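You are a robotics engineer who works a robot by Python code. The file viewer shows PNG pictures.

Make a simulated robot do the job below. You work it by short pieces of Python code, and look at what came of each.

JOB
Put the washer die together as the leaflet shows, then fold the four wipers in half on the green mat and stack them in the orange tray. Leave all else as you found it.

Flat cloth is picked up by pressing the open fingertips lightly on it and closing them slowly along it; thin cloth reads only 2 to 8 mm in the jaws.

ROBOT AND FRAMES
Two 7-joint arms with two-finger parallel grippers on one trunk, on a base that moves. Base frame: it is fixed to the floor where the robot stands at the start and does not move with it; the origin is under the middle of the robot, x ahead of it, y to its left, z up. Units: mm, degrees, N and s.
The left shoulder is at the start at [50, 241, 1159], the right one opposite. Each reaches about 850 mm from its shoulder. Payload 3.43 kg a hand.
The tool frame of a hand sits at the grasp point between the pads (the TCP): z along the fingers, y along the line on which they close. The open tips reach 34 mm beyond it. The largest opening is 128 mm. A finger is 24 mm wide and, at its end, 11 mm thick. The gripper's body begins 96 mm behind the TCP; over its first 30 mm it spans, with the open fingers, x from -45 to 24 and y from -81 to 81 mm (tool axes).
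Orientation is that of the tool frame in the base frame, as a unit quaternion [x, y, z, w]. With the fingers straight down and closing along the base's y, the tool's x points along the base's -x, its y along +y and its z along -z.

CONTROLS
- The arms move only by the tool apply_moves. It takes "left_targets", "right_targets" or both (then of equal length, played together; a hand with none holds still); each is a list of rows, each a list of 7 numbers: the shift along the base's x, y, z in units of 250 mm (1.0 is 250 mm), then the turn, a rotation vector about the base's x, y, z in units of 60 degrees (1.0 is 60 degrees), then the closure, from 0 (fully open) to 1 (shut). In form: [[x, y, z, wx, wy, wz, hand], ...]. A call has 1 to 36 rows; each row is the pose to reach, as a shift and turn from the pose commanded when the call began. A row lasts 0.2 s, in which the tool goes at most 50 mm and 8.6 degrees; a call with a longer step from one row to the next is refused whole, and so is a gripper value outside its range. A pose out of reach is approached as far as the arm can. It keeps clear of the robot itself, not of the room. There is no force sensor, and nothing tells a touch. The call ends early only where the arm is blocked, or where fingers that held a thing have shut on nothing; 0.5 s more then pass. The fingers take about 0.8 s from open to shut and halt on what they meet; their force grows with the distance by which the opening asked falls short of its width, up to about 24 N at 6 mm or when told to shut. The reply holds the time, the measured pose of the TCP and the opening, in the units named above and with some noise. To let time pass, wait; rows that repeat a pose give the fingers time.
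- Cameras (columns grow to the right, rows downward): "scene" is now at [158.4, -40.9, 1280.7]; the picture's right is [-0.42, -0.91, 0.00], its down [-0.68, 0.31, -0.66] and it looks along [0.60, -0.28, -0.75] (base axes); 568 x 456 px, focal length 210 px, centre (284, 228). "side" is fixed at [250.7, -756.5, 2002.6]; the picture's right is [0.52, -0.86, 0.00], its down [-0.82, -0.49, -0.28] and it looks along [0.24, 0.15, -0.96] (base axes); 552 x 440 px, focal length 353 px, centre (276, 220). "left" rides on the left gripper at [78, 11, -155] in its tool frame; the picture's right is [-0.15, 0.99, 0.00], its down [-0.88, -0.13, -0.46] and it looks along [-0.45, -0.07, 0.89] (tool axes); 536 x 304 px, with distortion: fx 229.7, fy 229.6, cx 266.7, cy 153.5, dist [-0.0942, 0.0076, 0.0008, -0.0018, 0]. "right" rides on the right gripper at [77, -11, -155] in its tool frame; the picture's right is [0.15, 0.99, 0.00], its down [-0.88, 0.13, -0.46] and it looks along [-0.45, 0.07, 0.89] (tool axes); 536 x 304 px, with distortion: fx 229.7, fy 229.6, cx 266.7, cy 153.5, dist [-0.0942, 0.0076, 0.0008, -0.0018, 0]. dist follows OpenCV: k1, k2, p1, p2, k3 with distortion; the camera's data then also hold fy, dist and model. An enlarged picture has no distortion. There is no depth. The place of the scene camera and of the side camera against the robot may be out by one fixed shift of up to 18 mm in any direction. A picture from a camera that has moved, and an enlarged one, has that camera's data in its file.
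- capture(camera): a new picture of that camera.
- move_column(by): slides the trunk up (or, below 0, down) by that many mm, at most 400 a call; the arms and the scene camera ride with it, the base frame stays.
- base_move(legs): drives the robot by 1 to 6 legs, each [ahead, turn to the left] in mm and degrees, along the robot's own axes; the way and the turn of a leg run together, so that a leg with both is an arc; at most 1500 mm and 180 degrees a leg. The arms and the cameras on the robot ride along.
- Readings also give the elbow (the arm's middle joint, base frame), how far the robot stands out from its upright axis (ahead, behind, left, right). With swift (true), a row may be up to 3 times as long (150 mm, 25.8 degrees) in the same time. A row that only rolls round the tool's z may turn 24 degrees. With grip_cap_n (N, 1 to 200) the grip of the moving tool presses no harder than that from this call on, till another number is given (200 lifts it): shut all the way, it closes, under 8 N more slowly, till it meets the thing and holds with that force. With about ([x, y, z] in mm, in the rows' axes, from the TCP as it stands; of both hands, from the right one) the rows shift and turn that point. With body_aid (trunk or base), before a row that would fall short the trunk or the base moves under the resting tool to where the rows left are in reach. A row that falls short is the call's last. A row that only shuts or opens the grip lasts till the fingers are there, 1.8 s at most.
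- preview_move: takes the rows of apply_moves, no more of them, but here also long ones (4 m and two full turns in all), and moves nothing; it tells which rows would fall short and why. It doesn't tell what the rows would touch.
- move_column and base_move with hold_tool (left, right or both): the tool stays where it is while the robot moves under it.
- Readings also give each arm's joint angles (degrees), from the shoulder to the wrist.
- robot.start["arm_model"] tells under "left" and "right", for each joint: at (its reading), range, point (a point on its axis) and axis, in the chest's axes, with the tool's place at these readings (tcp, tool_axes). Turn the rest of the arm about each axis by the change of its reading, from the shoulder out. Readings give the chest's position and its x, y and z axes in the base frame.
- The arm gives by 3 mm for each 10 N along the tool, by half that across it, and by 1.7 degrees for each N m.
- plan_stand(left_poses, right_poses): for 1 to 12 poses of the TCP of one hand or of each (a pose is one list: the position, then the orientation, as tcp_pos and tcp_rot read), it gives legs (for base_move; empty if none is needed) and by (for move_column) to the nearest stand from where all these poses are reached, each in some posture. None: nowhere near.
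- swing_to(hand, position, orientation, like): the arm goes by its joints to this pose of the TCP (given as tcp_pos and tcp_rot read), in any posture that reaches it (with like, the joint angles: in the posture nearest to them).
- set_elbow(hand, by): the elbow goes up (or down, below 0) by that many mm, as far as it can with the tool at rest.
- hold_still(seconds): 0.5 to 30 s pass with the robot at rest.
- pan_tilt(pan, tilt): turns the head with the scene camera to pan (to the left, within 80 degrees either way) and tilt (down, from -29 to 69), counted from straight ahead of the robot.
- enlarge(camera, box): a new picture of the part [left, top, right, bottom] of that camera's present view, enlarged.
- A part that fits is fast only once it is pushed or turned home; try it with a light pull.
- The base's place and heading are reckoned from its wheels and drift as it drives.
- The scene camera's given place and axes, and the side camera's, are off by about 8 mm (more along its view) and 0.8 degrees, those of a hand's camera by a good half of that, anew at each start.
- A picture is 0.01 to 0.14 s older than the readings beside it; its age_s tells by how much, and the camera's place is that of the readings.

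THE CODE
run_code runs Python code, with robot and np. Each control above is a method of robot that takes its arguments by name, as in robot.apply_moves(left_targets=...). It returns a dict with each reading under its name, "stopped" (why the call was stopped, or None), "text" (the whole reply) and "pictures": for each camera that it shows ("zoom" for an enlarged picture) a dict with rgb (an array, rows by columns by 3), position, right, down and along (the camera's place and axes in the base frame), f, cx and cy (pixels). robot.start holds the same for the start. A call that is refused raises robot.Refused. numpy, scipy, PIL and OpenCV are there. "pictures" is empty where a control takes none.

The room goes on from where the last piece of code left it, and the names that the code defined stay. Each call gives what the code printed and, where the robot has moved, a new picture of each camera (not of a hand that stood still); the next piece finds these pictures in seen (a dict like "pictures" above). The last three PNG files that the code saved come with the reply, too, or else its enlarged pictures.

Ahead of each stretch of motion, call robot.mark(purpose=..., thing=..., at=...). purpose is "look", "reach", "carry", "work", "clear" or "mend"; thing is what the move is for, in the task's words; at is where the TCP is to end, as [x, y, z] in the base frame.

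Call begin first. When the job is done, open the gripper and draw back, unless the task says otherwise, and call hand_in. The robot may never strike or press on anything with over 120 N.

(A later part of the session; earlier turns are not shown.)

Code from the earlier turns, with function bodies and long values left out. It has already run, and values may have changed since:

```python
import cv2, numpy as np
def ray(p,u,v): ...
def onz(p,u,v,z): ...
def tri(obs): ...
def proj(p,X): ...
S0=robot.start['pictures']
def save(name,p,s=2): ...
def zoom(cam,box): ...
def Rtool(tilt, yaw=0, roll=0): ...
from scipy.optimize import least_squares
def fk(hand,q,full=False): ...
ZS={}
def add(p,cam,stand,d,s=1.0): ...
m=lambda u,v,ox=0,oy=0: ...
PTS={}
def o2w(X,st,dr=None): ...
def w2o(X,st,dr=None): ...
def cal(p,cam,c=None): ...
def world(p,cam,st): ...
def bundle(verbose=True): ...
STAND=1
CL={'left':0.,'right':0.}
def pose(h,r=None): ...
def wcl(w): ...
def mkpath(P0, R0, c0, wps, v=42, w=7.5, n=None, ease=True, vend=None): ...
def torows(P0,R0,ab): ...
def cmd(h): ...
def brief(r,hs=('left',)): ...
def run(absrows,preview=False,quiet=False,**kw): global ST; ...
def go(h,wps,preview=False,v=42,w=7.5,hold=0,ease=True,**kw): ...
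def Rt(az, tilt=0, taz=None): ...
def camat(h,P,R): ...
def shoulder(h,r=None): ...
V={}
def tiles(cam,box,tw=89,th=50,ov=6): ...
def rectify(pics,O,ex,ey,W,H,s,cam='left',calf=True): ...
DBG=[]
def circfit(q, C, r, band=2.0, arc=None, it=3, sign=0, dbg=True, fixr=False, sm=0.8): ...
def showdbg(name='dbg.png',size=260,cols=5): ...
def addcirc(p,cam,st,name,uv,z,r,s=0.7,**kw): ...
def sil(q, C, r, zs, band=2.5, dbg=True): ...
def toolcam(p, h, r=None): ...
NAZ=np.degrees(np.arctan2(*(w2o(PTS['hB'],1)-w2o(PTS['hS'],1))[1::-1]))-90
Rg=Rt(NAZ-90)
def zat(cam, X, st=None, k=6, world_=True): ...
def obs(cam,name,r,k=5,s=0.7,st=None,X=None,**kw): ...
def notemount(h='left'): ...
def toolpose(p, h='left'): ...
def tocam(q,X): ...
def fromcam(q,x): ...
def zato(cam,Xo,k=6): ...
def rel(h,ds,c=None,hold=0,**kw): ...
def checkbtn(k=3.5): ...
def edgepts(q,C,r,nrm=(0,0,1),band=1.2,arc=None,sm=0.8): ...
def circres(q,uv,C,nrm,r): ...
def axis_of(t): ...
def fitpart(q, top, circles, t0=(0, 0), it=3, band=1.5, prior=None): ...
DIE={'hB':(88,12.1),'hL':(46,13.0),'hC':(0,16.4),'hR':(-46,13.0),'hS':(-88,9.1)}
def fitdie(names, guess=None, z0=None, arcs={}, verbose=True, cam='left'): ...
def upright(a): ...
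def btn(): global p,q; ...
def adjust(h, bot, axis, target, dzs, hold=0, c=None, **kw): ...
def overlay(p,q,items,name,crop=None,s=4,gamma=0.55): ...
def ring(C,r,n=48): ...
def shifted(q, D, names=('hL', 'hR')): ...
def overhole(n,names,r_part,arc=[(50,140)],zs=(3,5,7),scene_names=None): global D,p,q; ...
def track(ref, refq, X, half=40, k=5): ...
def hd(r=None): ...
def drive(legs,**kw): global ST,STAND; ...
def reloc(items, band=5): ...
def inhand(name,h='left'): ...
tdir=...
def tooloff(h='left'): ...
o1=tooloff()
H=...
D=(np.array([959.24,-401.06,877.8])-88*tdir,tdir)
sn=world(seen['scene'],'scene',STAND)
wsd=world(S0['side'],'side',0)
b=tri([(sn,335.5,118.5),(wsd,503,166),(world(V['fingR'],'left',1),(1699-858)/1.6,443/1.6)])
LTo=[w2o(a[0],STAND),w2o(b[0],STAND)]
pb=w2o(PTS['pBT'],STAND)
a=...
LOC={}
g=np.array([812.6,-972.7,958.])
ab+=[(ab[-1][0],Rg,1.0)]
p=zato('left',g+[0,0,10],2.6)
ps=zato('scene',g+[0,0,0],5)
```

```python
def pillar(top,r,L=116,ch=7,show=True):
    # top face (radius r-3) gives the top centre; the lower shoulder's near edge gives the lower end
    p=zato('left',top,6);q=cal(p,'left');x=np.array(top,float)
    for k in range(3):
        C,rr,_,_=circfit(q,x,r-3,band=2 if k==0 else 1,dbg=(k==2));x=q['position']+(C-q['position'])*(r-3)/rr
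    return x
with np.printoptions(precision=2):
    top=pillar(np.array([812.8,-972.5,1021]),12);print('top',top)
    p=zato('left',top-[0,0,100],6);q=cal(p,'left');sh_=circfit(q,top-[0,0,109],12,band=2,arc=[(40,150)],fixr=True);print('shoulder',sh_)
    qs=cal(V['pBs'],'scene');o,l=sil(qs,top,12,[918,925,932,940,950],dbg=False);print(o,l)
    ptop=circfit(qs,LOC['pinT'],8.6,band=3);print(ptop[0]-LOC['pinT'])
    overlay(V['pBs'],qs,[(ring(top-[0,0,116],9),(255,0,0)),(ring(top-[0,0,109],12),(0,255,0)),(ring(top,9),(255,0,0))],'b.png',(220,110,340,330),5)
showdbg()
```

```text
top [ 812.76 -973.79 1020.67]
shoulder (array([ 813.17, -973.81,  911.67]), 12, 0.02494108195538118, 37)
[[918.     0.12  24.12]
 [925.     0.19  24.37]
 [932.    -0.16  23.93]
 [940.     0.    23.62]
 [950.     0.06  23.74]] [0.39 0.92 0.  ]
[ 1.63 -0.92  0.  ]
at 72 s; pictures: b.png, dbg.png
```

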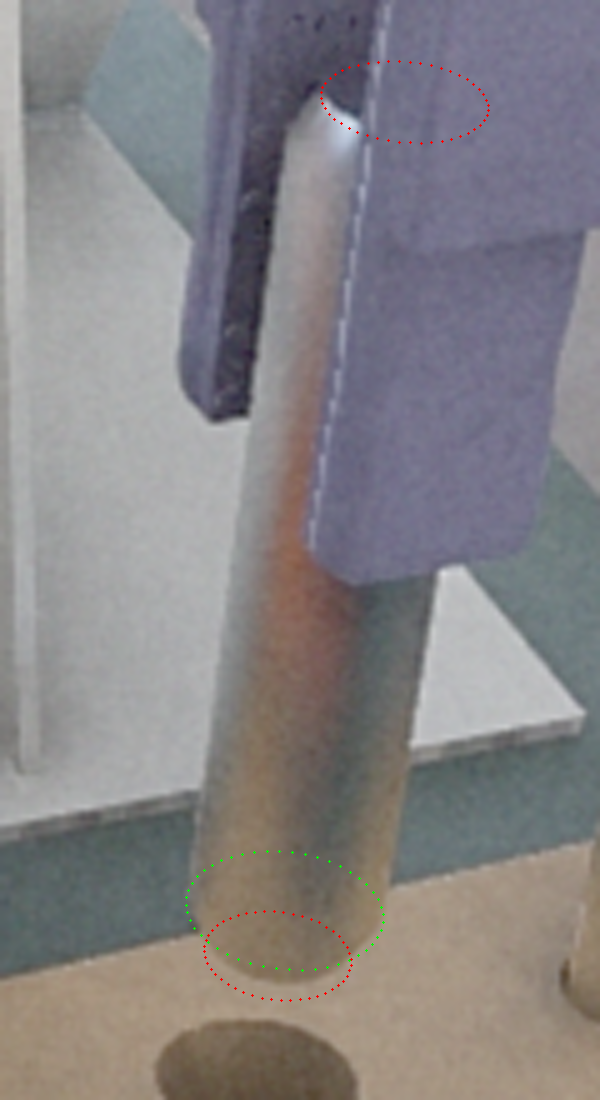

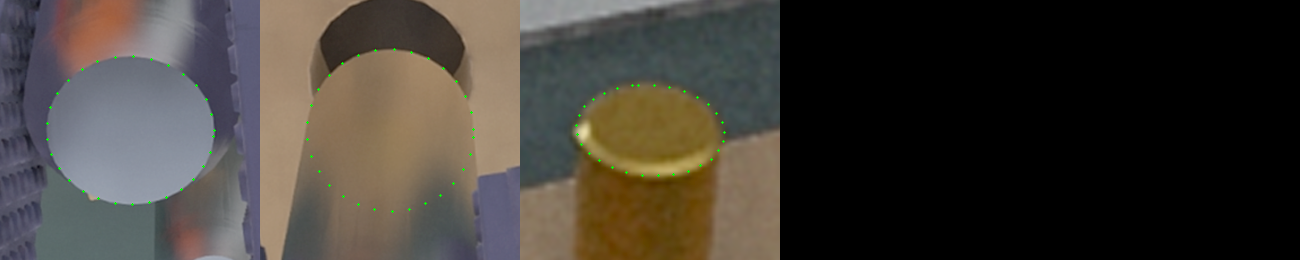

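```python
HELD={'top':tocam(q,top),'bot':tocam(q,[813.17,-973.75,top[2]-114]),'sh':tocam(q,[813.17,-973.81,911.67])}
hB=D[0]+88*D[1]
OFF=np.array([0.5,-0.4,0])
tgt=hB+[0,0,4]-Rg.apply(inhand('bot'))-OFF
path=[([803,-955,1040],Rg,1),([770,-800,1048],Rg,1),([785,-595,1042],Rg,1),([890,-425,1030],Rg,1),(tgt+[-3,0,18],Rg,1),(tgt,Rg,1)]
if 'every row' in go('left',path,preview=True):
    robot.mark(purpose='carry',thing='thick pillar',at=[float(hB[0]),float(hB[1]),959.])
    r=go('left',path,hold=1)
    with np.printoptions(precision=2):
        p=zato('left',hB+[0,4,14],5);q=cal(p,'left');bot=fromcam(q,HELD['bot']);print('off',tooloff())
        print('hole',hB,'rim',circfit(q,hB,12.1,band=1.0,arc=[(40,150)],fixr=True,it=2)[0],'bot',bot,'top',fromcam(q,HELD['top']),'shoulder',circfit(q,fromcam(q,HELD['sh']),12,band=0.6,arc=[(50,140)],fixr=True,it=2)[0])
        save('a.png',(255*(p['rgb']/255.)**0.7).astype(np.uint8),2)
        ps=zato('scene',hB+[0,0,10],6);qs=dict(cal(ps,'scene'));qs['position']=qs['position']-np.array([-0.64,-1.67,0])
        overlay(ps,qs,[(ring(hB,12.1),(0,255,0)),(ring(bot,9),(255,0,0))],'b.png',(225,170,350,290),7)
    showdbg()
```

```text
19 rows: every row is in reach
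left [959.3, -398.7, 982.8] [0.662, 0.75, -0.001, -0.001] w 23.8 q [62.5, 99.7, -58.9, 47.0, 90.6, -95.9, -79.0] elb [660.0, -398.0, 1188.0]
base [190.1, -690.6, -55.4] chest [194.9, -691.3, 1162.8] stopped None t 75.8
["left joints allow a turn about the tool's z of: [90.0, -250.0]"]
off [ 0.51  0.63 -0.45]
hole [ 959.24 -401.06  877.8 ] rim [ 959.11 -401.07  877.8 ] bot [ 959.35 -400.17  881.35] top [ 959.22 -399.8   995.35] shoulder [ 959.25 -400.27  886.36]
at 76 s; pictures: scene, left, side, a.png, b.png, dbg.png
```

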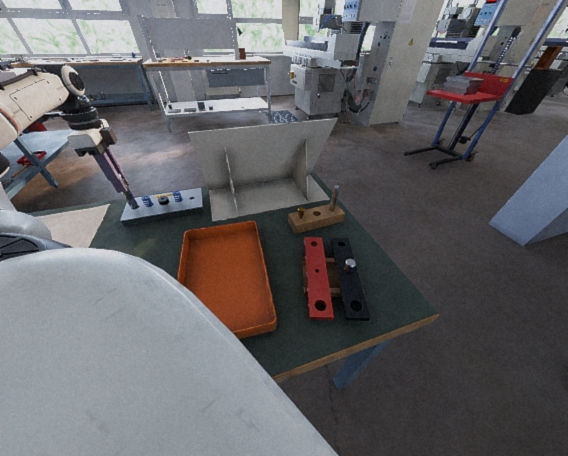

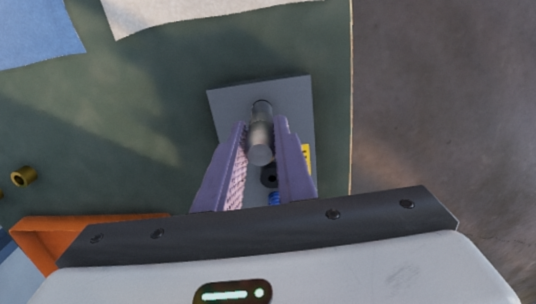

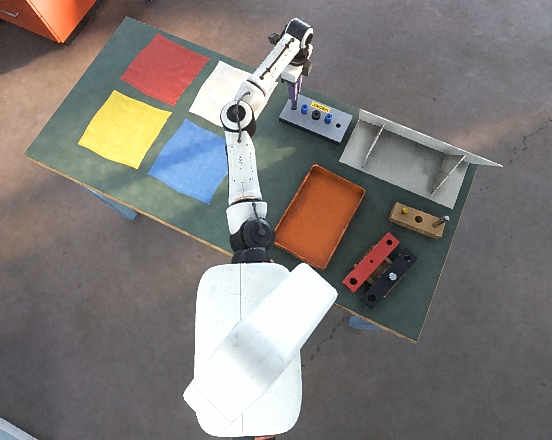

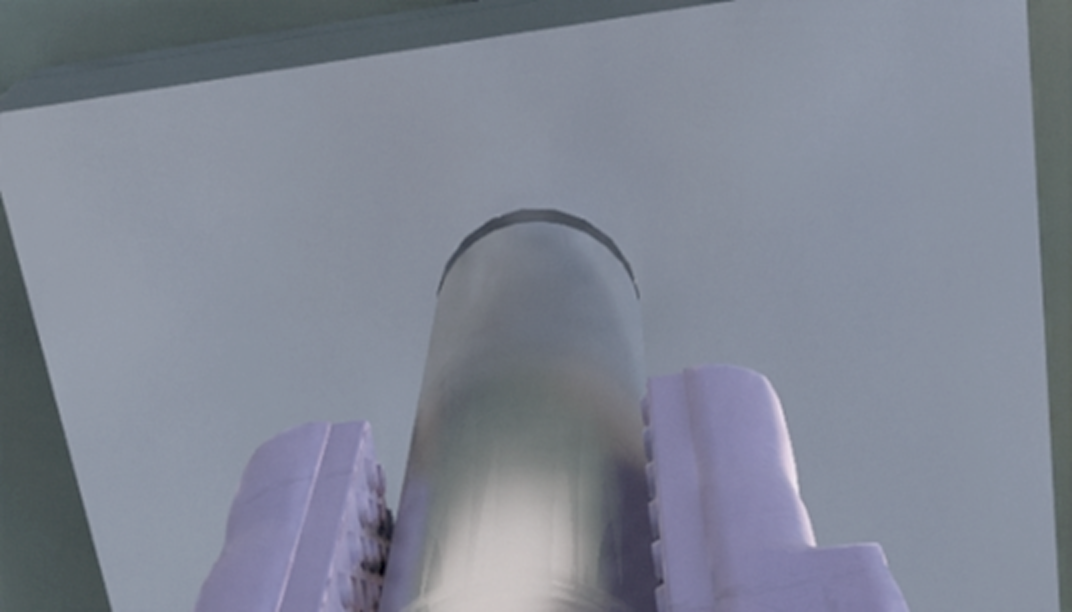

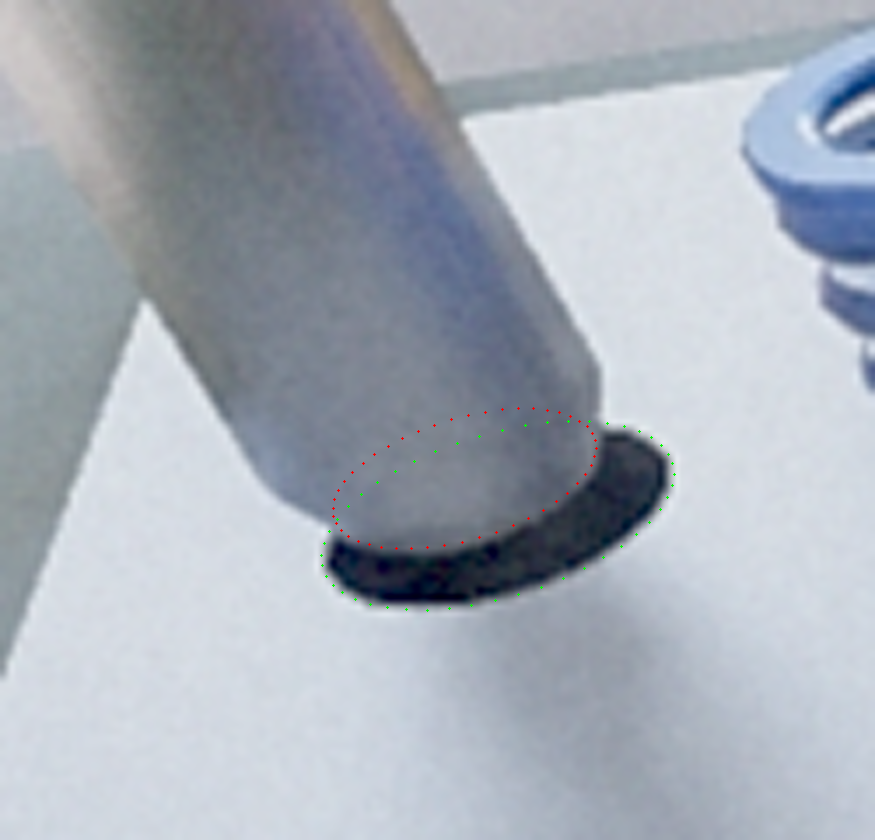

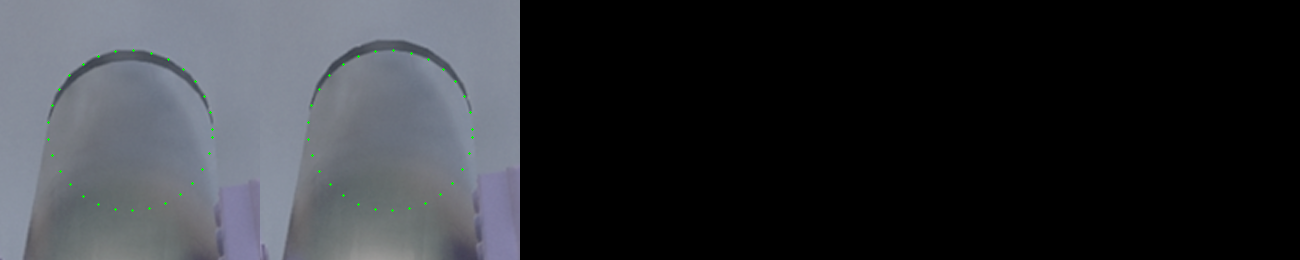

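```python
robot.mark(purpose='work',thing='thick pillar',at=[float(hB[0]),float(hB[1]),959.])
r=rel('left',[[-0.1,-0.25,z] for z in(-1.5,-4,-7,-10,-13.5,-17,-20.5,-23.5,-26)])
def pstate(r_,H):
    with np.printoptions(precision=2):
        p=robot.capture(camera='left')['pictures']['left'];pred=fromcam(cal(p,'left'),HELD['top']);t=pillar(pred,r_);DBG.clear()
        print('off',tooloff(),'pred',pred,'top',t,'rel to hole',t-H);return t
t=pstate(12,hB)
```

```text
left [958.8, -399.6, 959.6] [0.662, 0.75, 0.003, 0.001] w 23.8 q [62.1, 100.6, -65.6, 48.9, 95.6, -90.7, -78.1] elb [657.0, -395.0, 1189.0]
base [190.2, -690.6, -55.4] chest [194.3, -691.5, 1163.0] stopped None t 78.0
["left joints allow a turn about the tool's z of: [90.0, -250.0]"]
off [ 0.08 -0.1   2.48] pred [ 958.61 -400.8   972.28] top [ 958.65 -400.75  972.49] rel to hole [-0.59  0.31 94.69]
at 78 s; pictures: scene, left, side, 338_zoom.png
```

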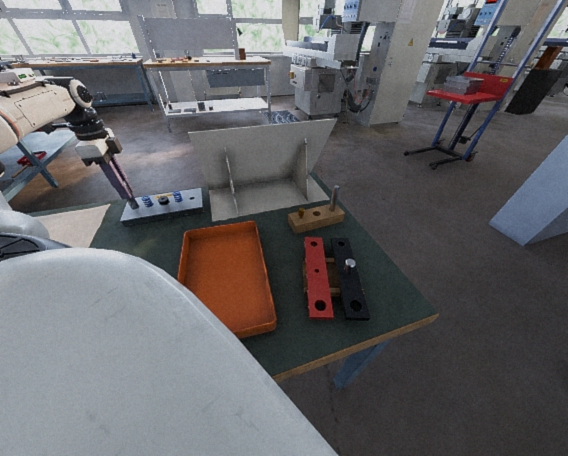

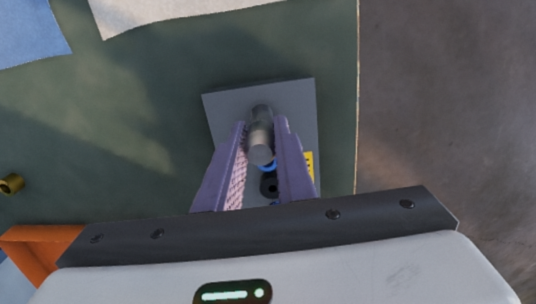

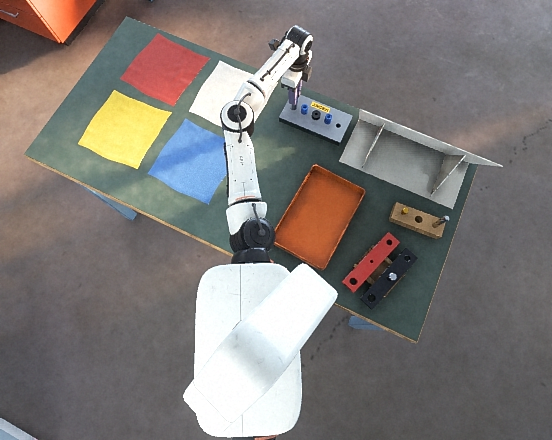

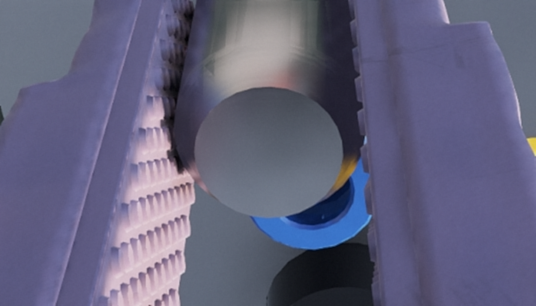

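```python
robot.mark(purpose='work',thing='thick pillar',at=[float(hB[0]),float(hB[1]),959.])
r=rel('left',[[0,0,z] for z in(-2.5,-4.5,-5.5)]);t=pstate(12,hB)
r=rel('left',[[0,0,z] for z in(3,6.5,9,10.5)]);t=pstate(12,hB)
```

```text
left [958.4, -399.3, 959.6] [0.661, 0.75, 0.002, 0.004] w 23.8 q [62.1, 100.6, -66.0, 48.5, 96.1, -90.3, -78.4] elb [657.0, -395.1, 1188.0]
base [190.2, -690.6, -55.4] chest [193.0, -692.1, 1163.0] stopped None t 78.8
["left joints allow a turn about the tool's z of: [90.0, -250.0]"]
off [-0.28  0.28  8.04] pred [ 958.21 -400.38  972.34] top [ 958.26 -400.28  972.66] rel to hole [-0.98  0.78 94.86]
left [959.1, -399.6, 961.7] [0.662, 0.75, -0.001, 0.0] w 23.8 q [62.1, 100.1, -64.5, 47.9, 95.0, -91.8, -78.6] elb [659.0, -397.0, 1188.0]
base [190.1, -690.6, -55.4] chest [194.9, -691.3, 1162.9] stopped None t 79.9
["left joints allow a turn about the tool's z of: [90.0, -250.0]"]
off [ 0.41 -0.01 -0.45] pred [ 959.03 -400.67  974.35] top [ 959.07 -400.57  974.63] rel to hole [-0.17  0.49 96.83]
at 80 s; pictures: scene, side, 344_zoom.png, 349_zoom.png
```

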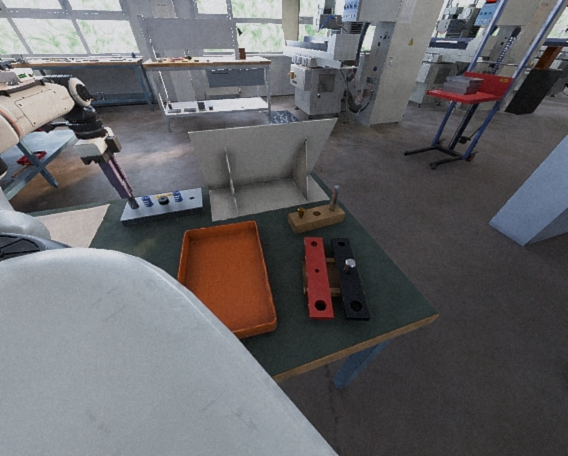

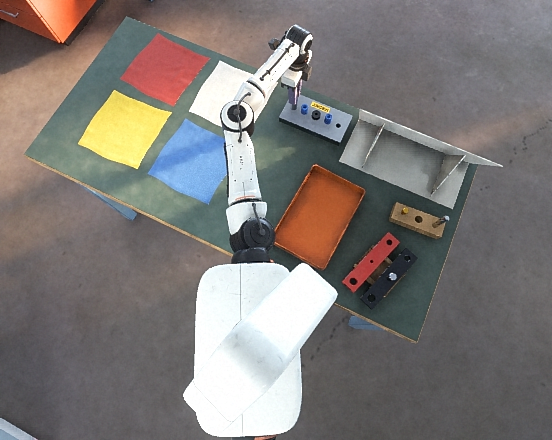

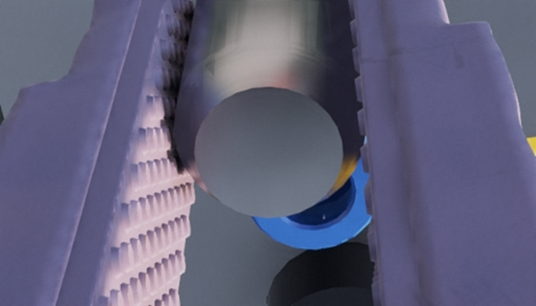

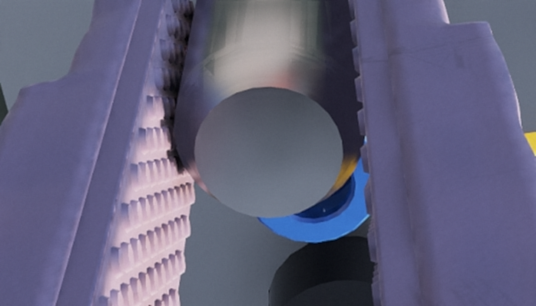

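```python
robot.mark(purpose='work',thing='thick pillar',at=[float(hB[0]),float(hB[1]),959.])
r=rel('left',[[0.1,-0.2,z] for z in(-3,-7,-11,-14.5,-16.5)]);t=pstate(12,hB)
P1=toolpose(robot.capture(camera='left')['pictures']['left'])[0];slip=959.55-P1[2];print('slip',slip)
up=959.55-slip+1.8-cmd('left')[0][2]
r=rel('left',[[0,0,z*up] for z in(0.3,0.65,0.9,1)]);t=pstate(12,hB)
```

```text
left [958.0, -399.8, 958.8] [0.661, 0.751, 0.003, 0.007] w 23.5 q [62.0, 100.8, -66.5, 48.8, 96.8, -89.5, -78.2] elb [656.0, -394.0, 1189.0]
base [190.2, -690.6, -55.4] chest [192.1, -692.4, 1162.9] stopped None t 81.4
["left joints allow a turn about the tool's z of: [90.0, -250.0]"]
off [-0.72 -0.11 13.2 ] pred [ 957.8  -400.93  971.5 ] top [ 957.84 -400.92  972.46] rel to hole [-1.4   0.14 94.66]
slip 0.7005621333149747
left [958.9, -399.8, 960.3] [0.662, 0.75, -0.001, 0.0] w 23.8 q [61.8, 100.3, -64.8, 48.3, 95.4, -91.3, -78.4] elb [658.0, -396.0, 1188.0]
base [190.1, -690.6, -55.4] chest [194.9, -691.3, 1162.7] stopped None t 82.5
["left joints allow a turn about the tool's z of: [90.0, -250.0]"]
off [ 0.13 -0.14 -0.19] pred [ 958.84 -401.01  973.11] top [ 958.88 -401.11  974.1 ] rel to hole [-0.36 -0.05 96.3 ]
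at 83 s; pictures: scene, side, 355_zoom.png, 361_zoom.png
```

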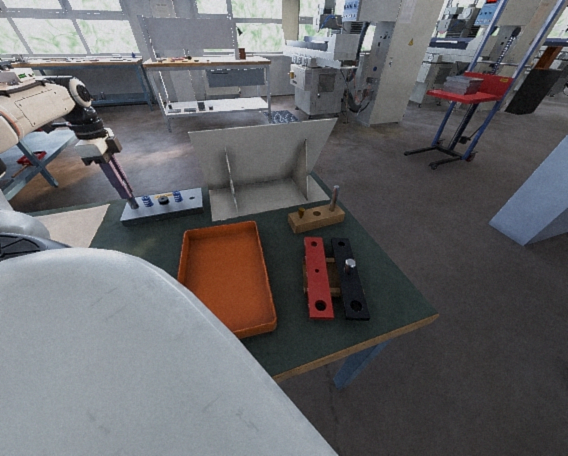

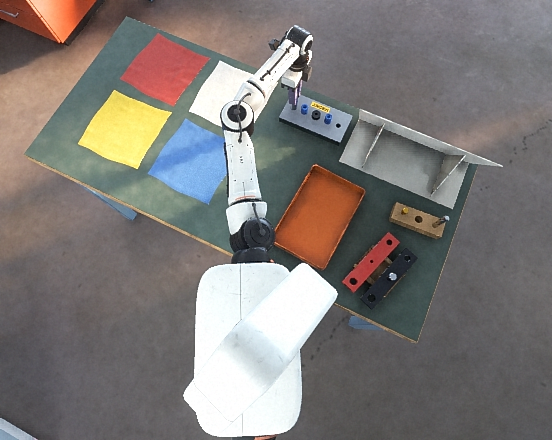

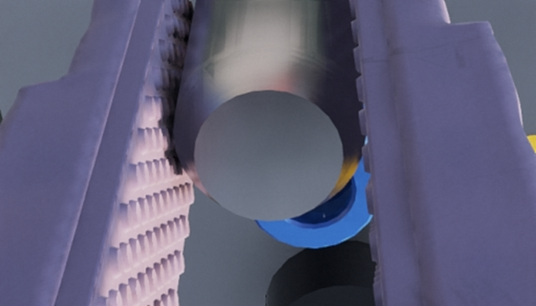

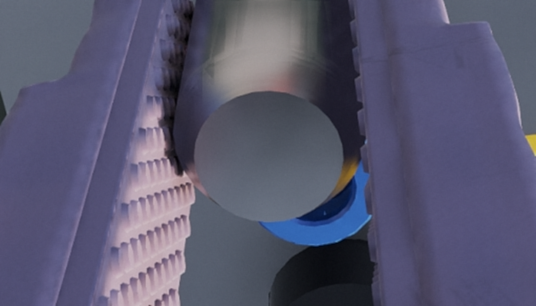

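```python
robot.mark(purpose='clear',thing='thick pillar',at=[940.,-420.,1030.])
Pc,Rc=cmd('left');Pd=Pc+[0,0,-2]
r=run({'left':[(Pd,Rc,1),(Pd,Rc,wcl(40))]+mkpath(Pd,Rc,wcl(40),[(Pd+[0,0,45],Rc,None),(Pd+[-15,-12,75],Rc,wcl(42))],v=35)},quiet=True)
with np.printoptions(precision=2):
    t=pillar(hB+[0,0,94.6],12);DBG.clear();print('thick pillar top rel. to hole',t-hB)
Rs=Rt(NAZ-90,12);ps_=np.array([822.11,-1027.76,970.3]);zs_=Rs.apply([0,0,1])
gS=ps_+[0,0,-13]+3.5*D[1]
path=[([785,-590,1055],Rg,None),([775,-850,1060],Rt(NAZ-90,7),None),(gS-zs_*62,Rs,wcl(38))]
if 'every row' in go('left',path,preview=True):
    robot.mark(purpose='reach',thing='thin pillar',at=[float(v) for v in gS])
    r=go('left',path)
    with np.printoptions(precision=2):
        t=pillar(ps_,9);print('thin top',t);print(circfit(cal(zato('left',ps_,6),'left'),ps_,6))
    showdbg()
```

```text
thick pillar top rel. to hole [-0.33  0.02 94.16]
18 rows: every row is in reach
left [819.3, -1010.9, 1018.3] [0.659, 0.745, -0.069, 0.078] w 39.7 q [85.4, 39.8, -62.3, 61.8, 76.4, -98.0, -8.8] elb [715.0, -695.0, 1153.0]
base [190.1, -690.6, -55.4] chest [194.5, -691.3, 1163.4] stopped None t 88.5
["left joints allow a turn about the tool's z of: [160.0, -180.0]"]
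thin top [  822.13 -1026.98   971.42]
(array([  822.13, -1027.73,   970.3 ]), np.float64(6.036533903919886), 0.018331102903245602, 90)
at 89 s; pictures: scene, left, side, dbg.png
```

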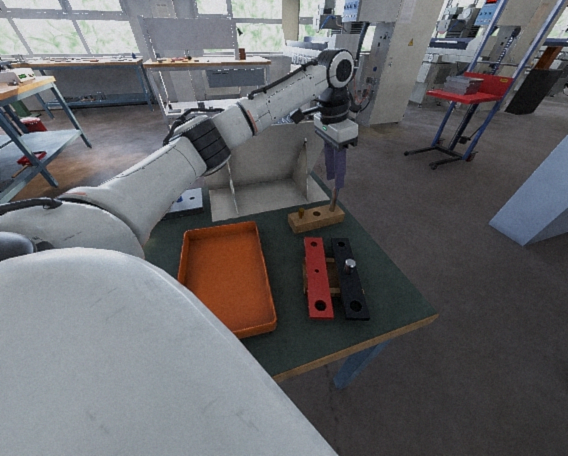

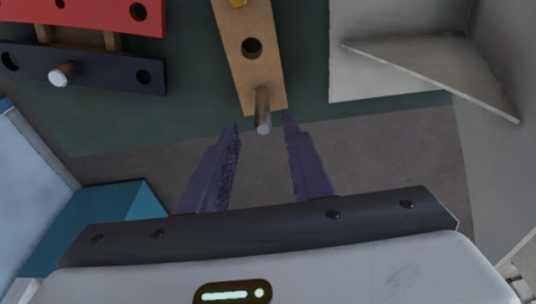

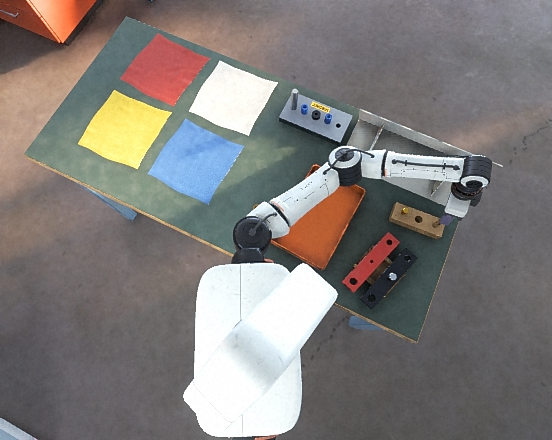

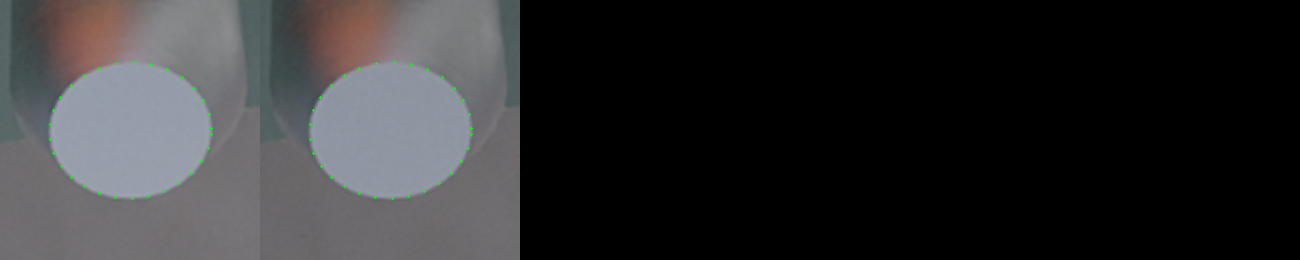

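```python
gS=np.array([822.0,-1027.2,957.8])+3.5*D[1]
robot.mark(purpose='reach',thing='thin pillar',at=[float(v) for v in gS])
ab=mkpath(*cmd('left'),CL['left'],[(gS,Rs,wcl(28))],v=30);ab+=[(ab[-1][0],Rs,1.0)]
r=run({'left':ab})
with np.printoptions(precision=2):
    pp=zato('left',[822.1,-1027.4,970.8],6);q=cal(pp,'left');top=circfit(q,[822.1,-1027.4,970.8],6)[0];print(top)
    pp=zato('left',[822.1,-1027.4,890],6);q=cal(pp,'left');rk=circfit(q,[822.1,-1027.4,883],9,band=1.5,arc=[(40,150)],fixr=True);print(rk)
showdbg()
HELD={'top':tocam(q,top),'bot':tocam(q,top-[0,0,114.3]),'sh':tocam(q,top-[0,0,109])}
hS=D[0]-88*D[1]
tgt=hS+[0,0,4.5]-Rs.apply(inhand('bot'))-np.array([0.5,0.2,0])
path=[(gS+[0,0,38],Rs,1),(gS+[-12,14,82],Rs,1),([770,-800,1048],Rs,1),([780,-615,1040],Rs,1),([890,-572,1022],Rs,1),(tgt+[-4,0,18],Rs,1),(tgt,Rs,1)]
if r['left_width']>15 and 'every row' in go('left',path,preview=True):
    robot.mark(purpose='carry',thing='thin pillar',at=[float(hS[0]),float(hS[1]),959.])
    r=go('left',path,hold=1)
    with np.printoptions(precision=2):
        p=zato('left',hS+[0,4,14],5);q=cal(p,'left');bot=fromcam(q,HELD['bot']);print('off',tooloff())
        t=pillar(fromcam(q,HELD['top']),9)
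        print('hole',hS,'rim',circfit(q,hS,9.1,band=1.0,arc=[(40,150)],fixr=True,it=2)[0],'bot',bot,'top',fromcam(q,HELD['top']),t,'shoulder',circfit(q,fromcam(q,HELD['sh']),9,band=1.0,arc=[(50,140)],fixr=True,it=2)[0])
        save('a.png',(255*(p['rgb']/255.)**0.7).astype(np.uint8),2)
        ps=zato('scene',hS+[0,0,10],6);qs=dict(cal(ps,'scene'));qs['position']=qs['position']-np.array([-0.64,-1.67,0])
        overlay(ps,qs,[(ring(hS,9.1),(0,255,0)),(ring(bot,6),(255,0,0))],'b.png',(225,170,350,290),7)
    showdbg()
```

```text
left [821.2, -1023.8, 958.1] [0.659, 0.745, -0.069, 0.079] w 17.5 q [80.5, 38.8, -64.7, 60.2, 75.6, -90.9, -9.5] elb [712.0, -699.0, 1129.0]
base [190.1, -690.6, -55.4] chest [194.4, -691.5, 1162.2] stopped None t 90.4
["left joints allow a turn about the tool's z of: [160.0, -180.0]"]
[  821.41 -1027.38   970.8 ]
(array([  822.29, -1026.54,   883.  ]), 9, 0.19755944939582964, 36)
19 rows: every row is in reach
left [979.7, -572.2, 983.1] [0.66, 0.744, -0.068, 0.078] w 17.5 q [72.1, 89.3, -60.1, 55.3, 93.4, -94.0, -61.1] elb [689.0, -438.0, 1166.0]
base [190.1, -690.6, -55.4] chest [194.7, -691.4, 1163.0] stopped None t 94.6
["left joints allow a turn about the tool's z of: [110.0, -230.0]"]
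off [ 0.14  0.21 -0.75]
hole [ 979.93 -575.84  877.8 ] rim [ 980.2  -575.85  877.8 ] bot [ 979.86 -575.64  881.54] top [ 979.89 -575.81  995.84] [ 979.95 -575.55  996.19] shoulder [ 980.15 -575.66  886.84]
at 95 s; pictures: scene, left, side, a.png, b.png, dbg.png
```

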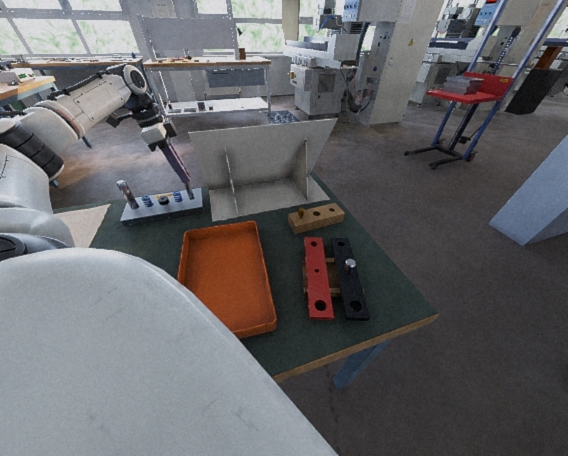

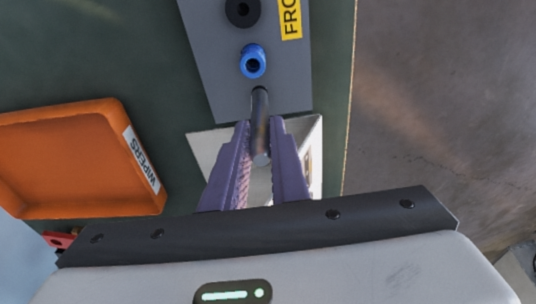

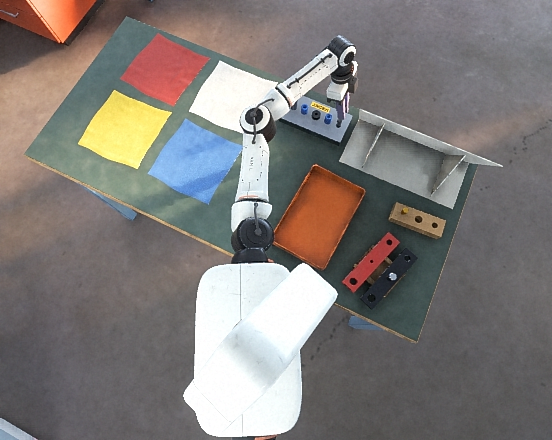

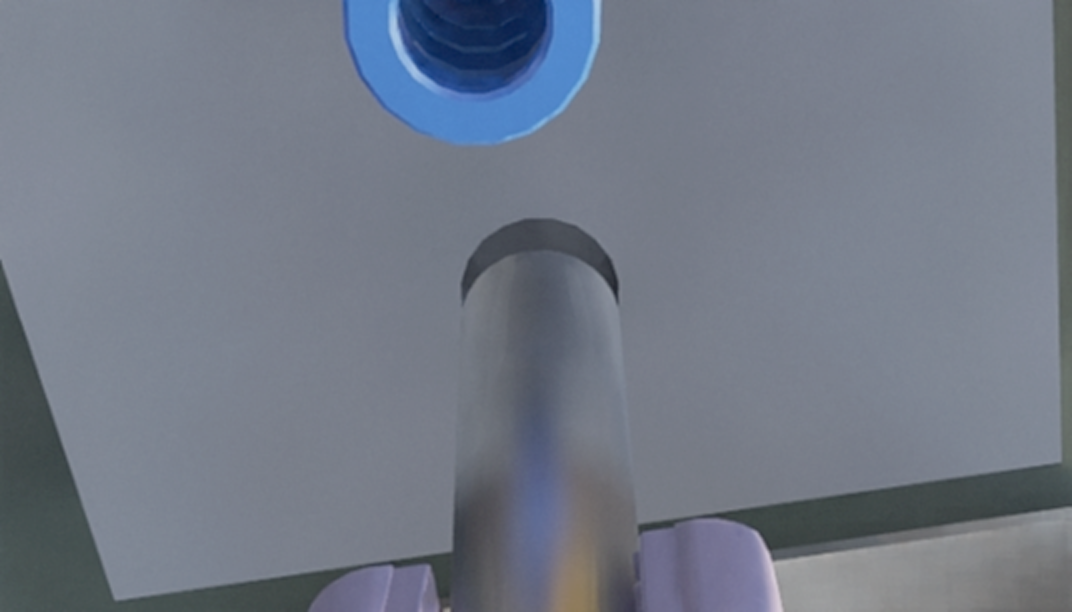

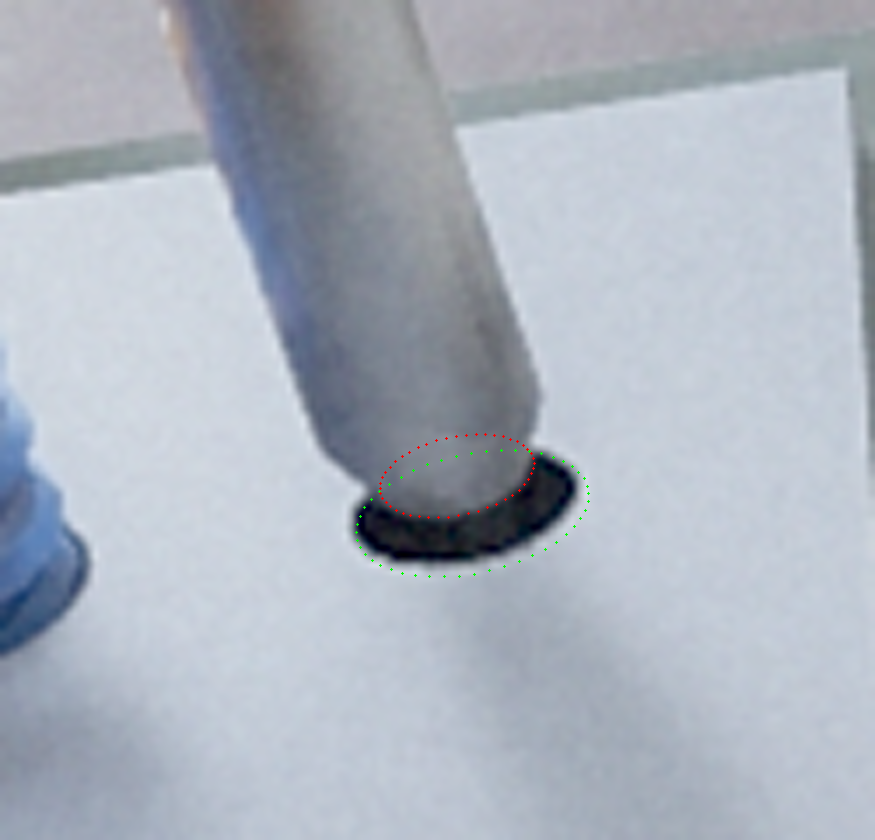

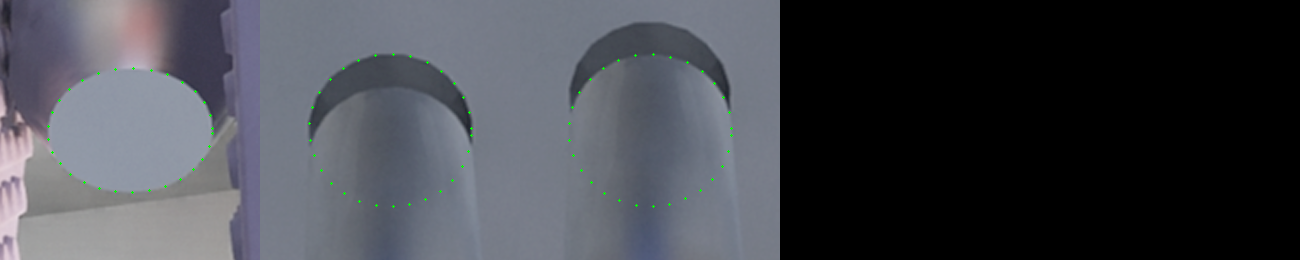

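```python
robot.mark(purpose='work',thing='thin pillar',at=[float(hS[0]),float(hS[1]),959.])
r=rel('left',[[0.0,0.25,z] for z in(-1.5,-4,-7,-10,-13.5,-17,-20.5,-24,-27.5,-30)])
t=pstate(9,hS)
```

```text
left [979.3, -571.9, 959.9] [0.659, 0.745, -0.068, 0.081] w 17.5 q [68.4, 90.3, -62.7, 56.0, 97.6, -88.8, -61.7] elb [687.0, -434.0, 1166.0]
base [190.1, -690.6, -55.4] chest [193.4, -691.6, 1163.2] stopped None t 96.8
["left joints allow a turn about the tool's z of: [110.0, -230.0]"]
off [-0.09  0.25  6.03] pred [ 979.61 -575.45  972.64] top [ 979.68 -575.23  972.92] rel to hole [-0.25  0.61 95.12]
at 97 s; pictures: scene, left, side, 393_zoom.png
```

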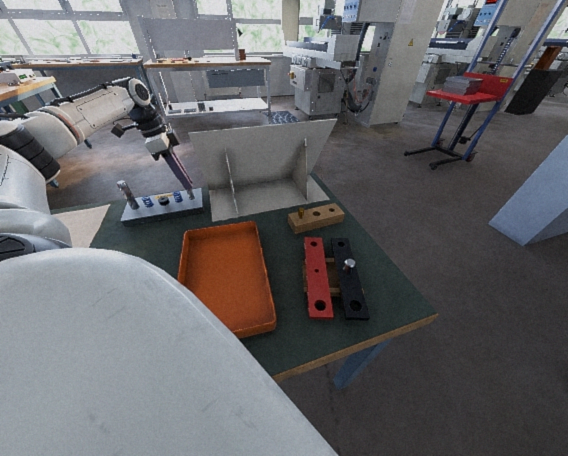

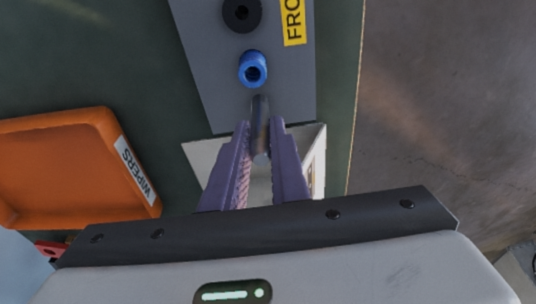

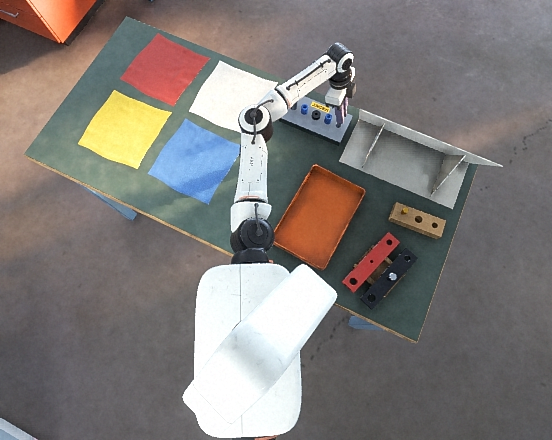

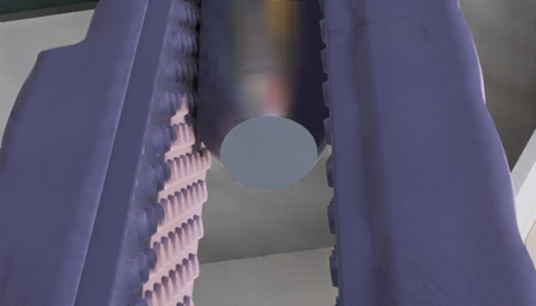

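```python
robot.mark(purpose='clear',thing='thin pillar',at=[960.,-560.,1030.])
Pc,Rc=cmd('left');Pd=Pc+[0,0,6]
r=run({'left':[(Pc+[0,0,3.5],Rc,1),(Pd,Rc,1),(Pd,Rc,wcl(36))]+mkpath(Pd,Rc,wcl(36),[(Pd-zs_*45,Rc,None),(Pd-zs_*76+[-6,0,0],Rc,wcl(44))],v=35)},quiet=True)
with np.printoptions(precision=2):
    tS=pillar(hS+[0,0,94.6],9);print('thin pillar top rel. to hole',tS-hS)
    ps=zato('scene',D[0]+[0,0,40],2.6);qs=shifted(cal(ps,'scene'),(D[0]+[0,0,16],D[1]),['hC']) if False else dict(cal(ps,'scene'));qs['position']=qs['position']-np.array([-0.9,-1.3,0])
    overlay(ps,qs,[(ring(hS+[0,0,94.3],6,16),(255,0,0)),(ring(hB+[0,0,94.3],9,16),(255,0,0))],'b.png',(120,120,420,330),4);DBG.clear()
v=LOC['redS']-LOC['redB'];azR=np.degrees(np.arctan2(v[1],v[0]));cR=(LOC['redS']+LOC['redB'])/2;Rr=Rt(azR);print(azR,cR,np.linalg.norm(v))
path=[([800,-590,1040],Rt(NAZ-85,6),None),([680,-780,1020],Rt(-42),wcl(54)),([cR[0],cR[1],962],Rr,wcl(60))]
if 'every row' in go('left',path,preview=True):
    robot.mark(purpose='reach',thing='red plate',at=[float(cR[0]),float(cR[1]),898.])
    r=go('left',path)
    p=zato('left',cR+[-25,5,0],1.8);save('a.png',p,2.5)
```

```text
thin pillar top rel. to hole [ 0.27 -0.04 95.23]
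-12.565743201264269 [ 606.9 -908.9  878.6] 176.58998882690165
16 rows: every row is in reach
left [606.0, -908.5, 962.4] [0.111, 0.994, 0.001, 0.0] w 58.6 q [79.2, 49.8, -70.2, 114.1, 88.2, -103.3, 105.5] elb [727.0, -642.0, 1130.0]
base [190.1, -690.6, -55.4] chest [194.4, -691.4, 1163.8] stopped None t 102.7
["left joints allow a turn about the tool's z of: [270.0, -60.0]"]
at 103 s; pictures: scene, left, side, b.png, a.png
```

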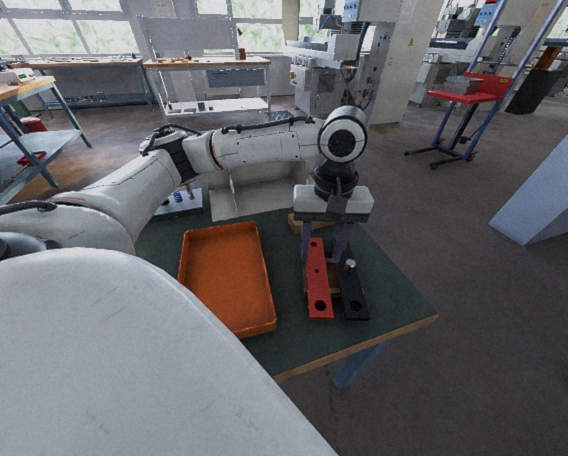

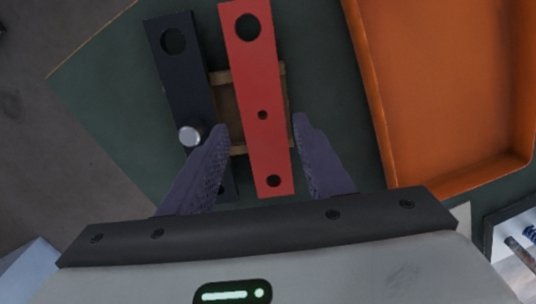

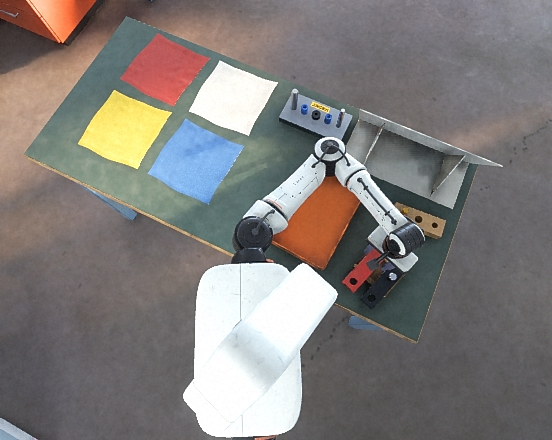

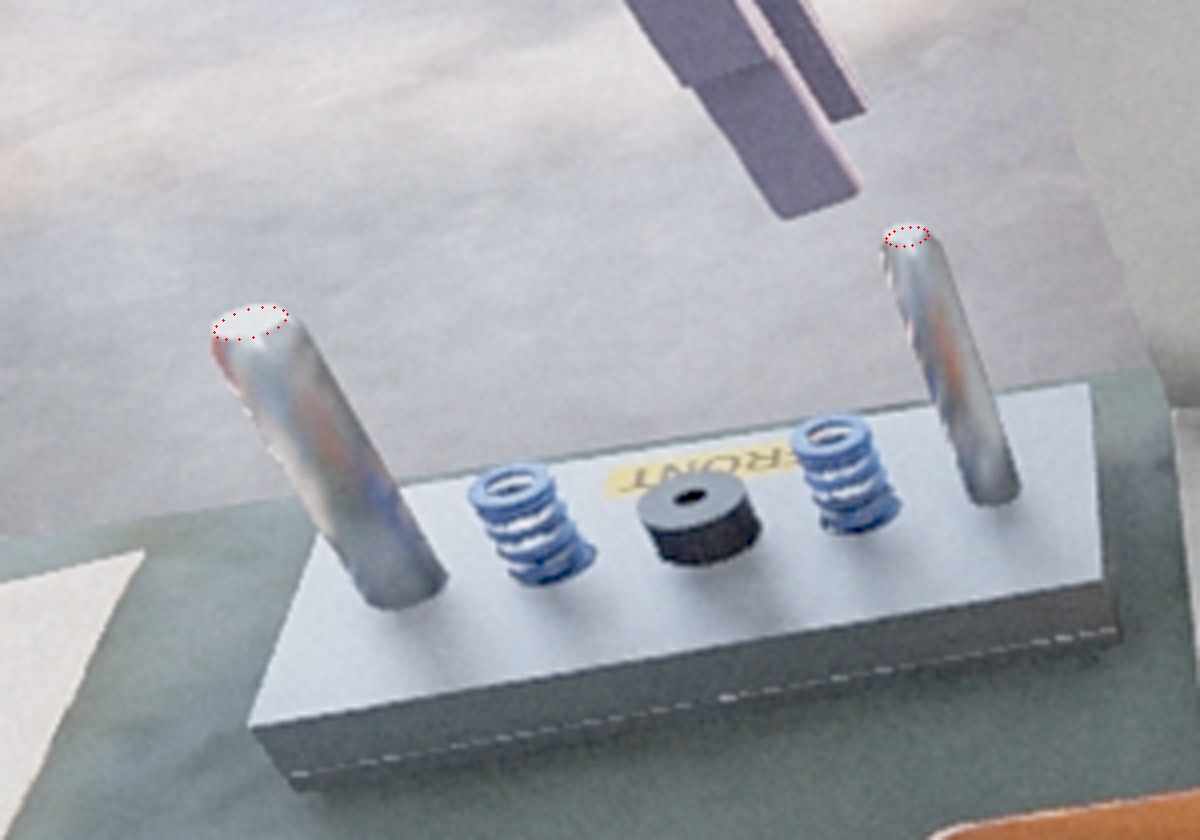

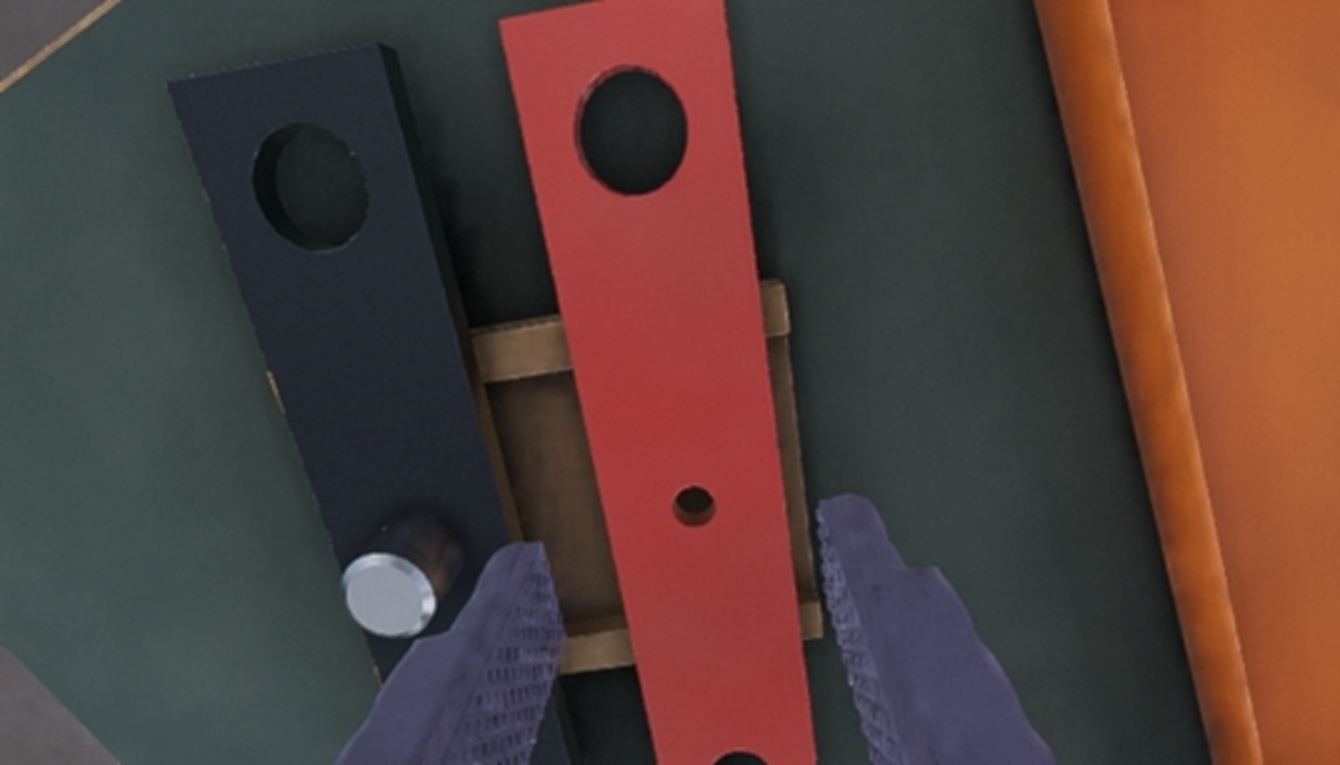

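```python
def fitplate(names,cen,u,z,radii,band=2.5):
    rays=[];offs={'B':-88,'C':0,'S':88}
    for n,r_ in zip(names,radii):
        X=np.r_[(cen+u*offs[n])[:2],z];q=cal(zato('left',X,5),'left');c=circfit(q,X,r_,band=band);rays.append((q['position'],c[0]-q['position'],offs[n]));print('  ',n,c)
    def f(x):
        u=np.array([np.cos(x[3]),np.sin(x[3]),0]);return np.concatenate([(o+d*(x[2]-o[2])/d[2]-x[:3]-u*k)[:2] for o,d,k in rays])
    s=least_squares(f,np.r_[cen[:2],z,np.arctan2(u[1],u[0])]);print('plate',s.x[:3],'az %.2f'%np.degrees(s.x[3]),s.fun)
    return s.x[:3],np.array([np.cos(s.x[3]),np.sin(s.x[3]),0])
with np.printoptions(precision=2):
    cR,uR=fitplate('BCS',cR,v/np.linalg.norm(v),878.6,[12.8,5.7,9.8])
    q=cal(p,'left');wR=np.array([-uR[1],uR[0],0])
    for nm,(a,b),z in [('red edge1',(541,218),cR[2]),('red edge2',(752,218),cR[2]),('red corner',(499,20),cR[2]),('blk edge',(441,300),cR[2]+2),('blk corner',(379,42),cR[2]+2),('blk corner2',(168,81),cR[2]+2),('rail1',(525,376),cR[2]-10),('rail2',(600,633),cR[2]-10)]:
        X=onz(q,a/2.5,b/2.5,z)-cR;print(nm,round(X@uR,1),round(X@wR,1))
showdbg()
qq=world(ZS['sc2'],'scene',1)
for nm,top,bot in [('red',(153,405),(154.5,419)),('blk',(327,395),(328,409))]:
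    T=onz(qq,*top,PTS['redB' if nm=='red' else 'blkB'][2]);o,d=ray(qq,*bot);k=np.linalg.norm((T-o)[:2])/np.linalg.norm(d[:2]);print(nm,'thick',T[2]-(o+d*k)[2])
```

```text
B (array([ 521.59, -889.51,  878.6 ]), np.float64(12.79563080836731), 0.16519215585133404, 83)
   C (array([ 607.85, -908.78,  878.6 ]), np.float64(5.722342014093514), 0.1412591672557945, 89)
   S (array([ 693.96, -927.94,  878.6 ]), np.float64(9.859345676782114), 0.06593309607156639, 90)
plate [ 607.55 -908.63  879.44] az -12.57 [-0.02  0.02  0.05 -0.04 -0.02  0.02]
red edge1 -74.1 -23.7
red edge2 -66.6 24.7
red corner -112.8 -23.6
blk edge -60.5 -51.1
blk corner -112.6 -49.6
blk corner2 -112.7 -96.9
rail1 -38.4 -38.2
rail2 37.2 -34.2
red thick 11.932764387149973
blk thick 10.840415379787146
at 103 s; pictures: dbg.png
```

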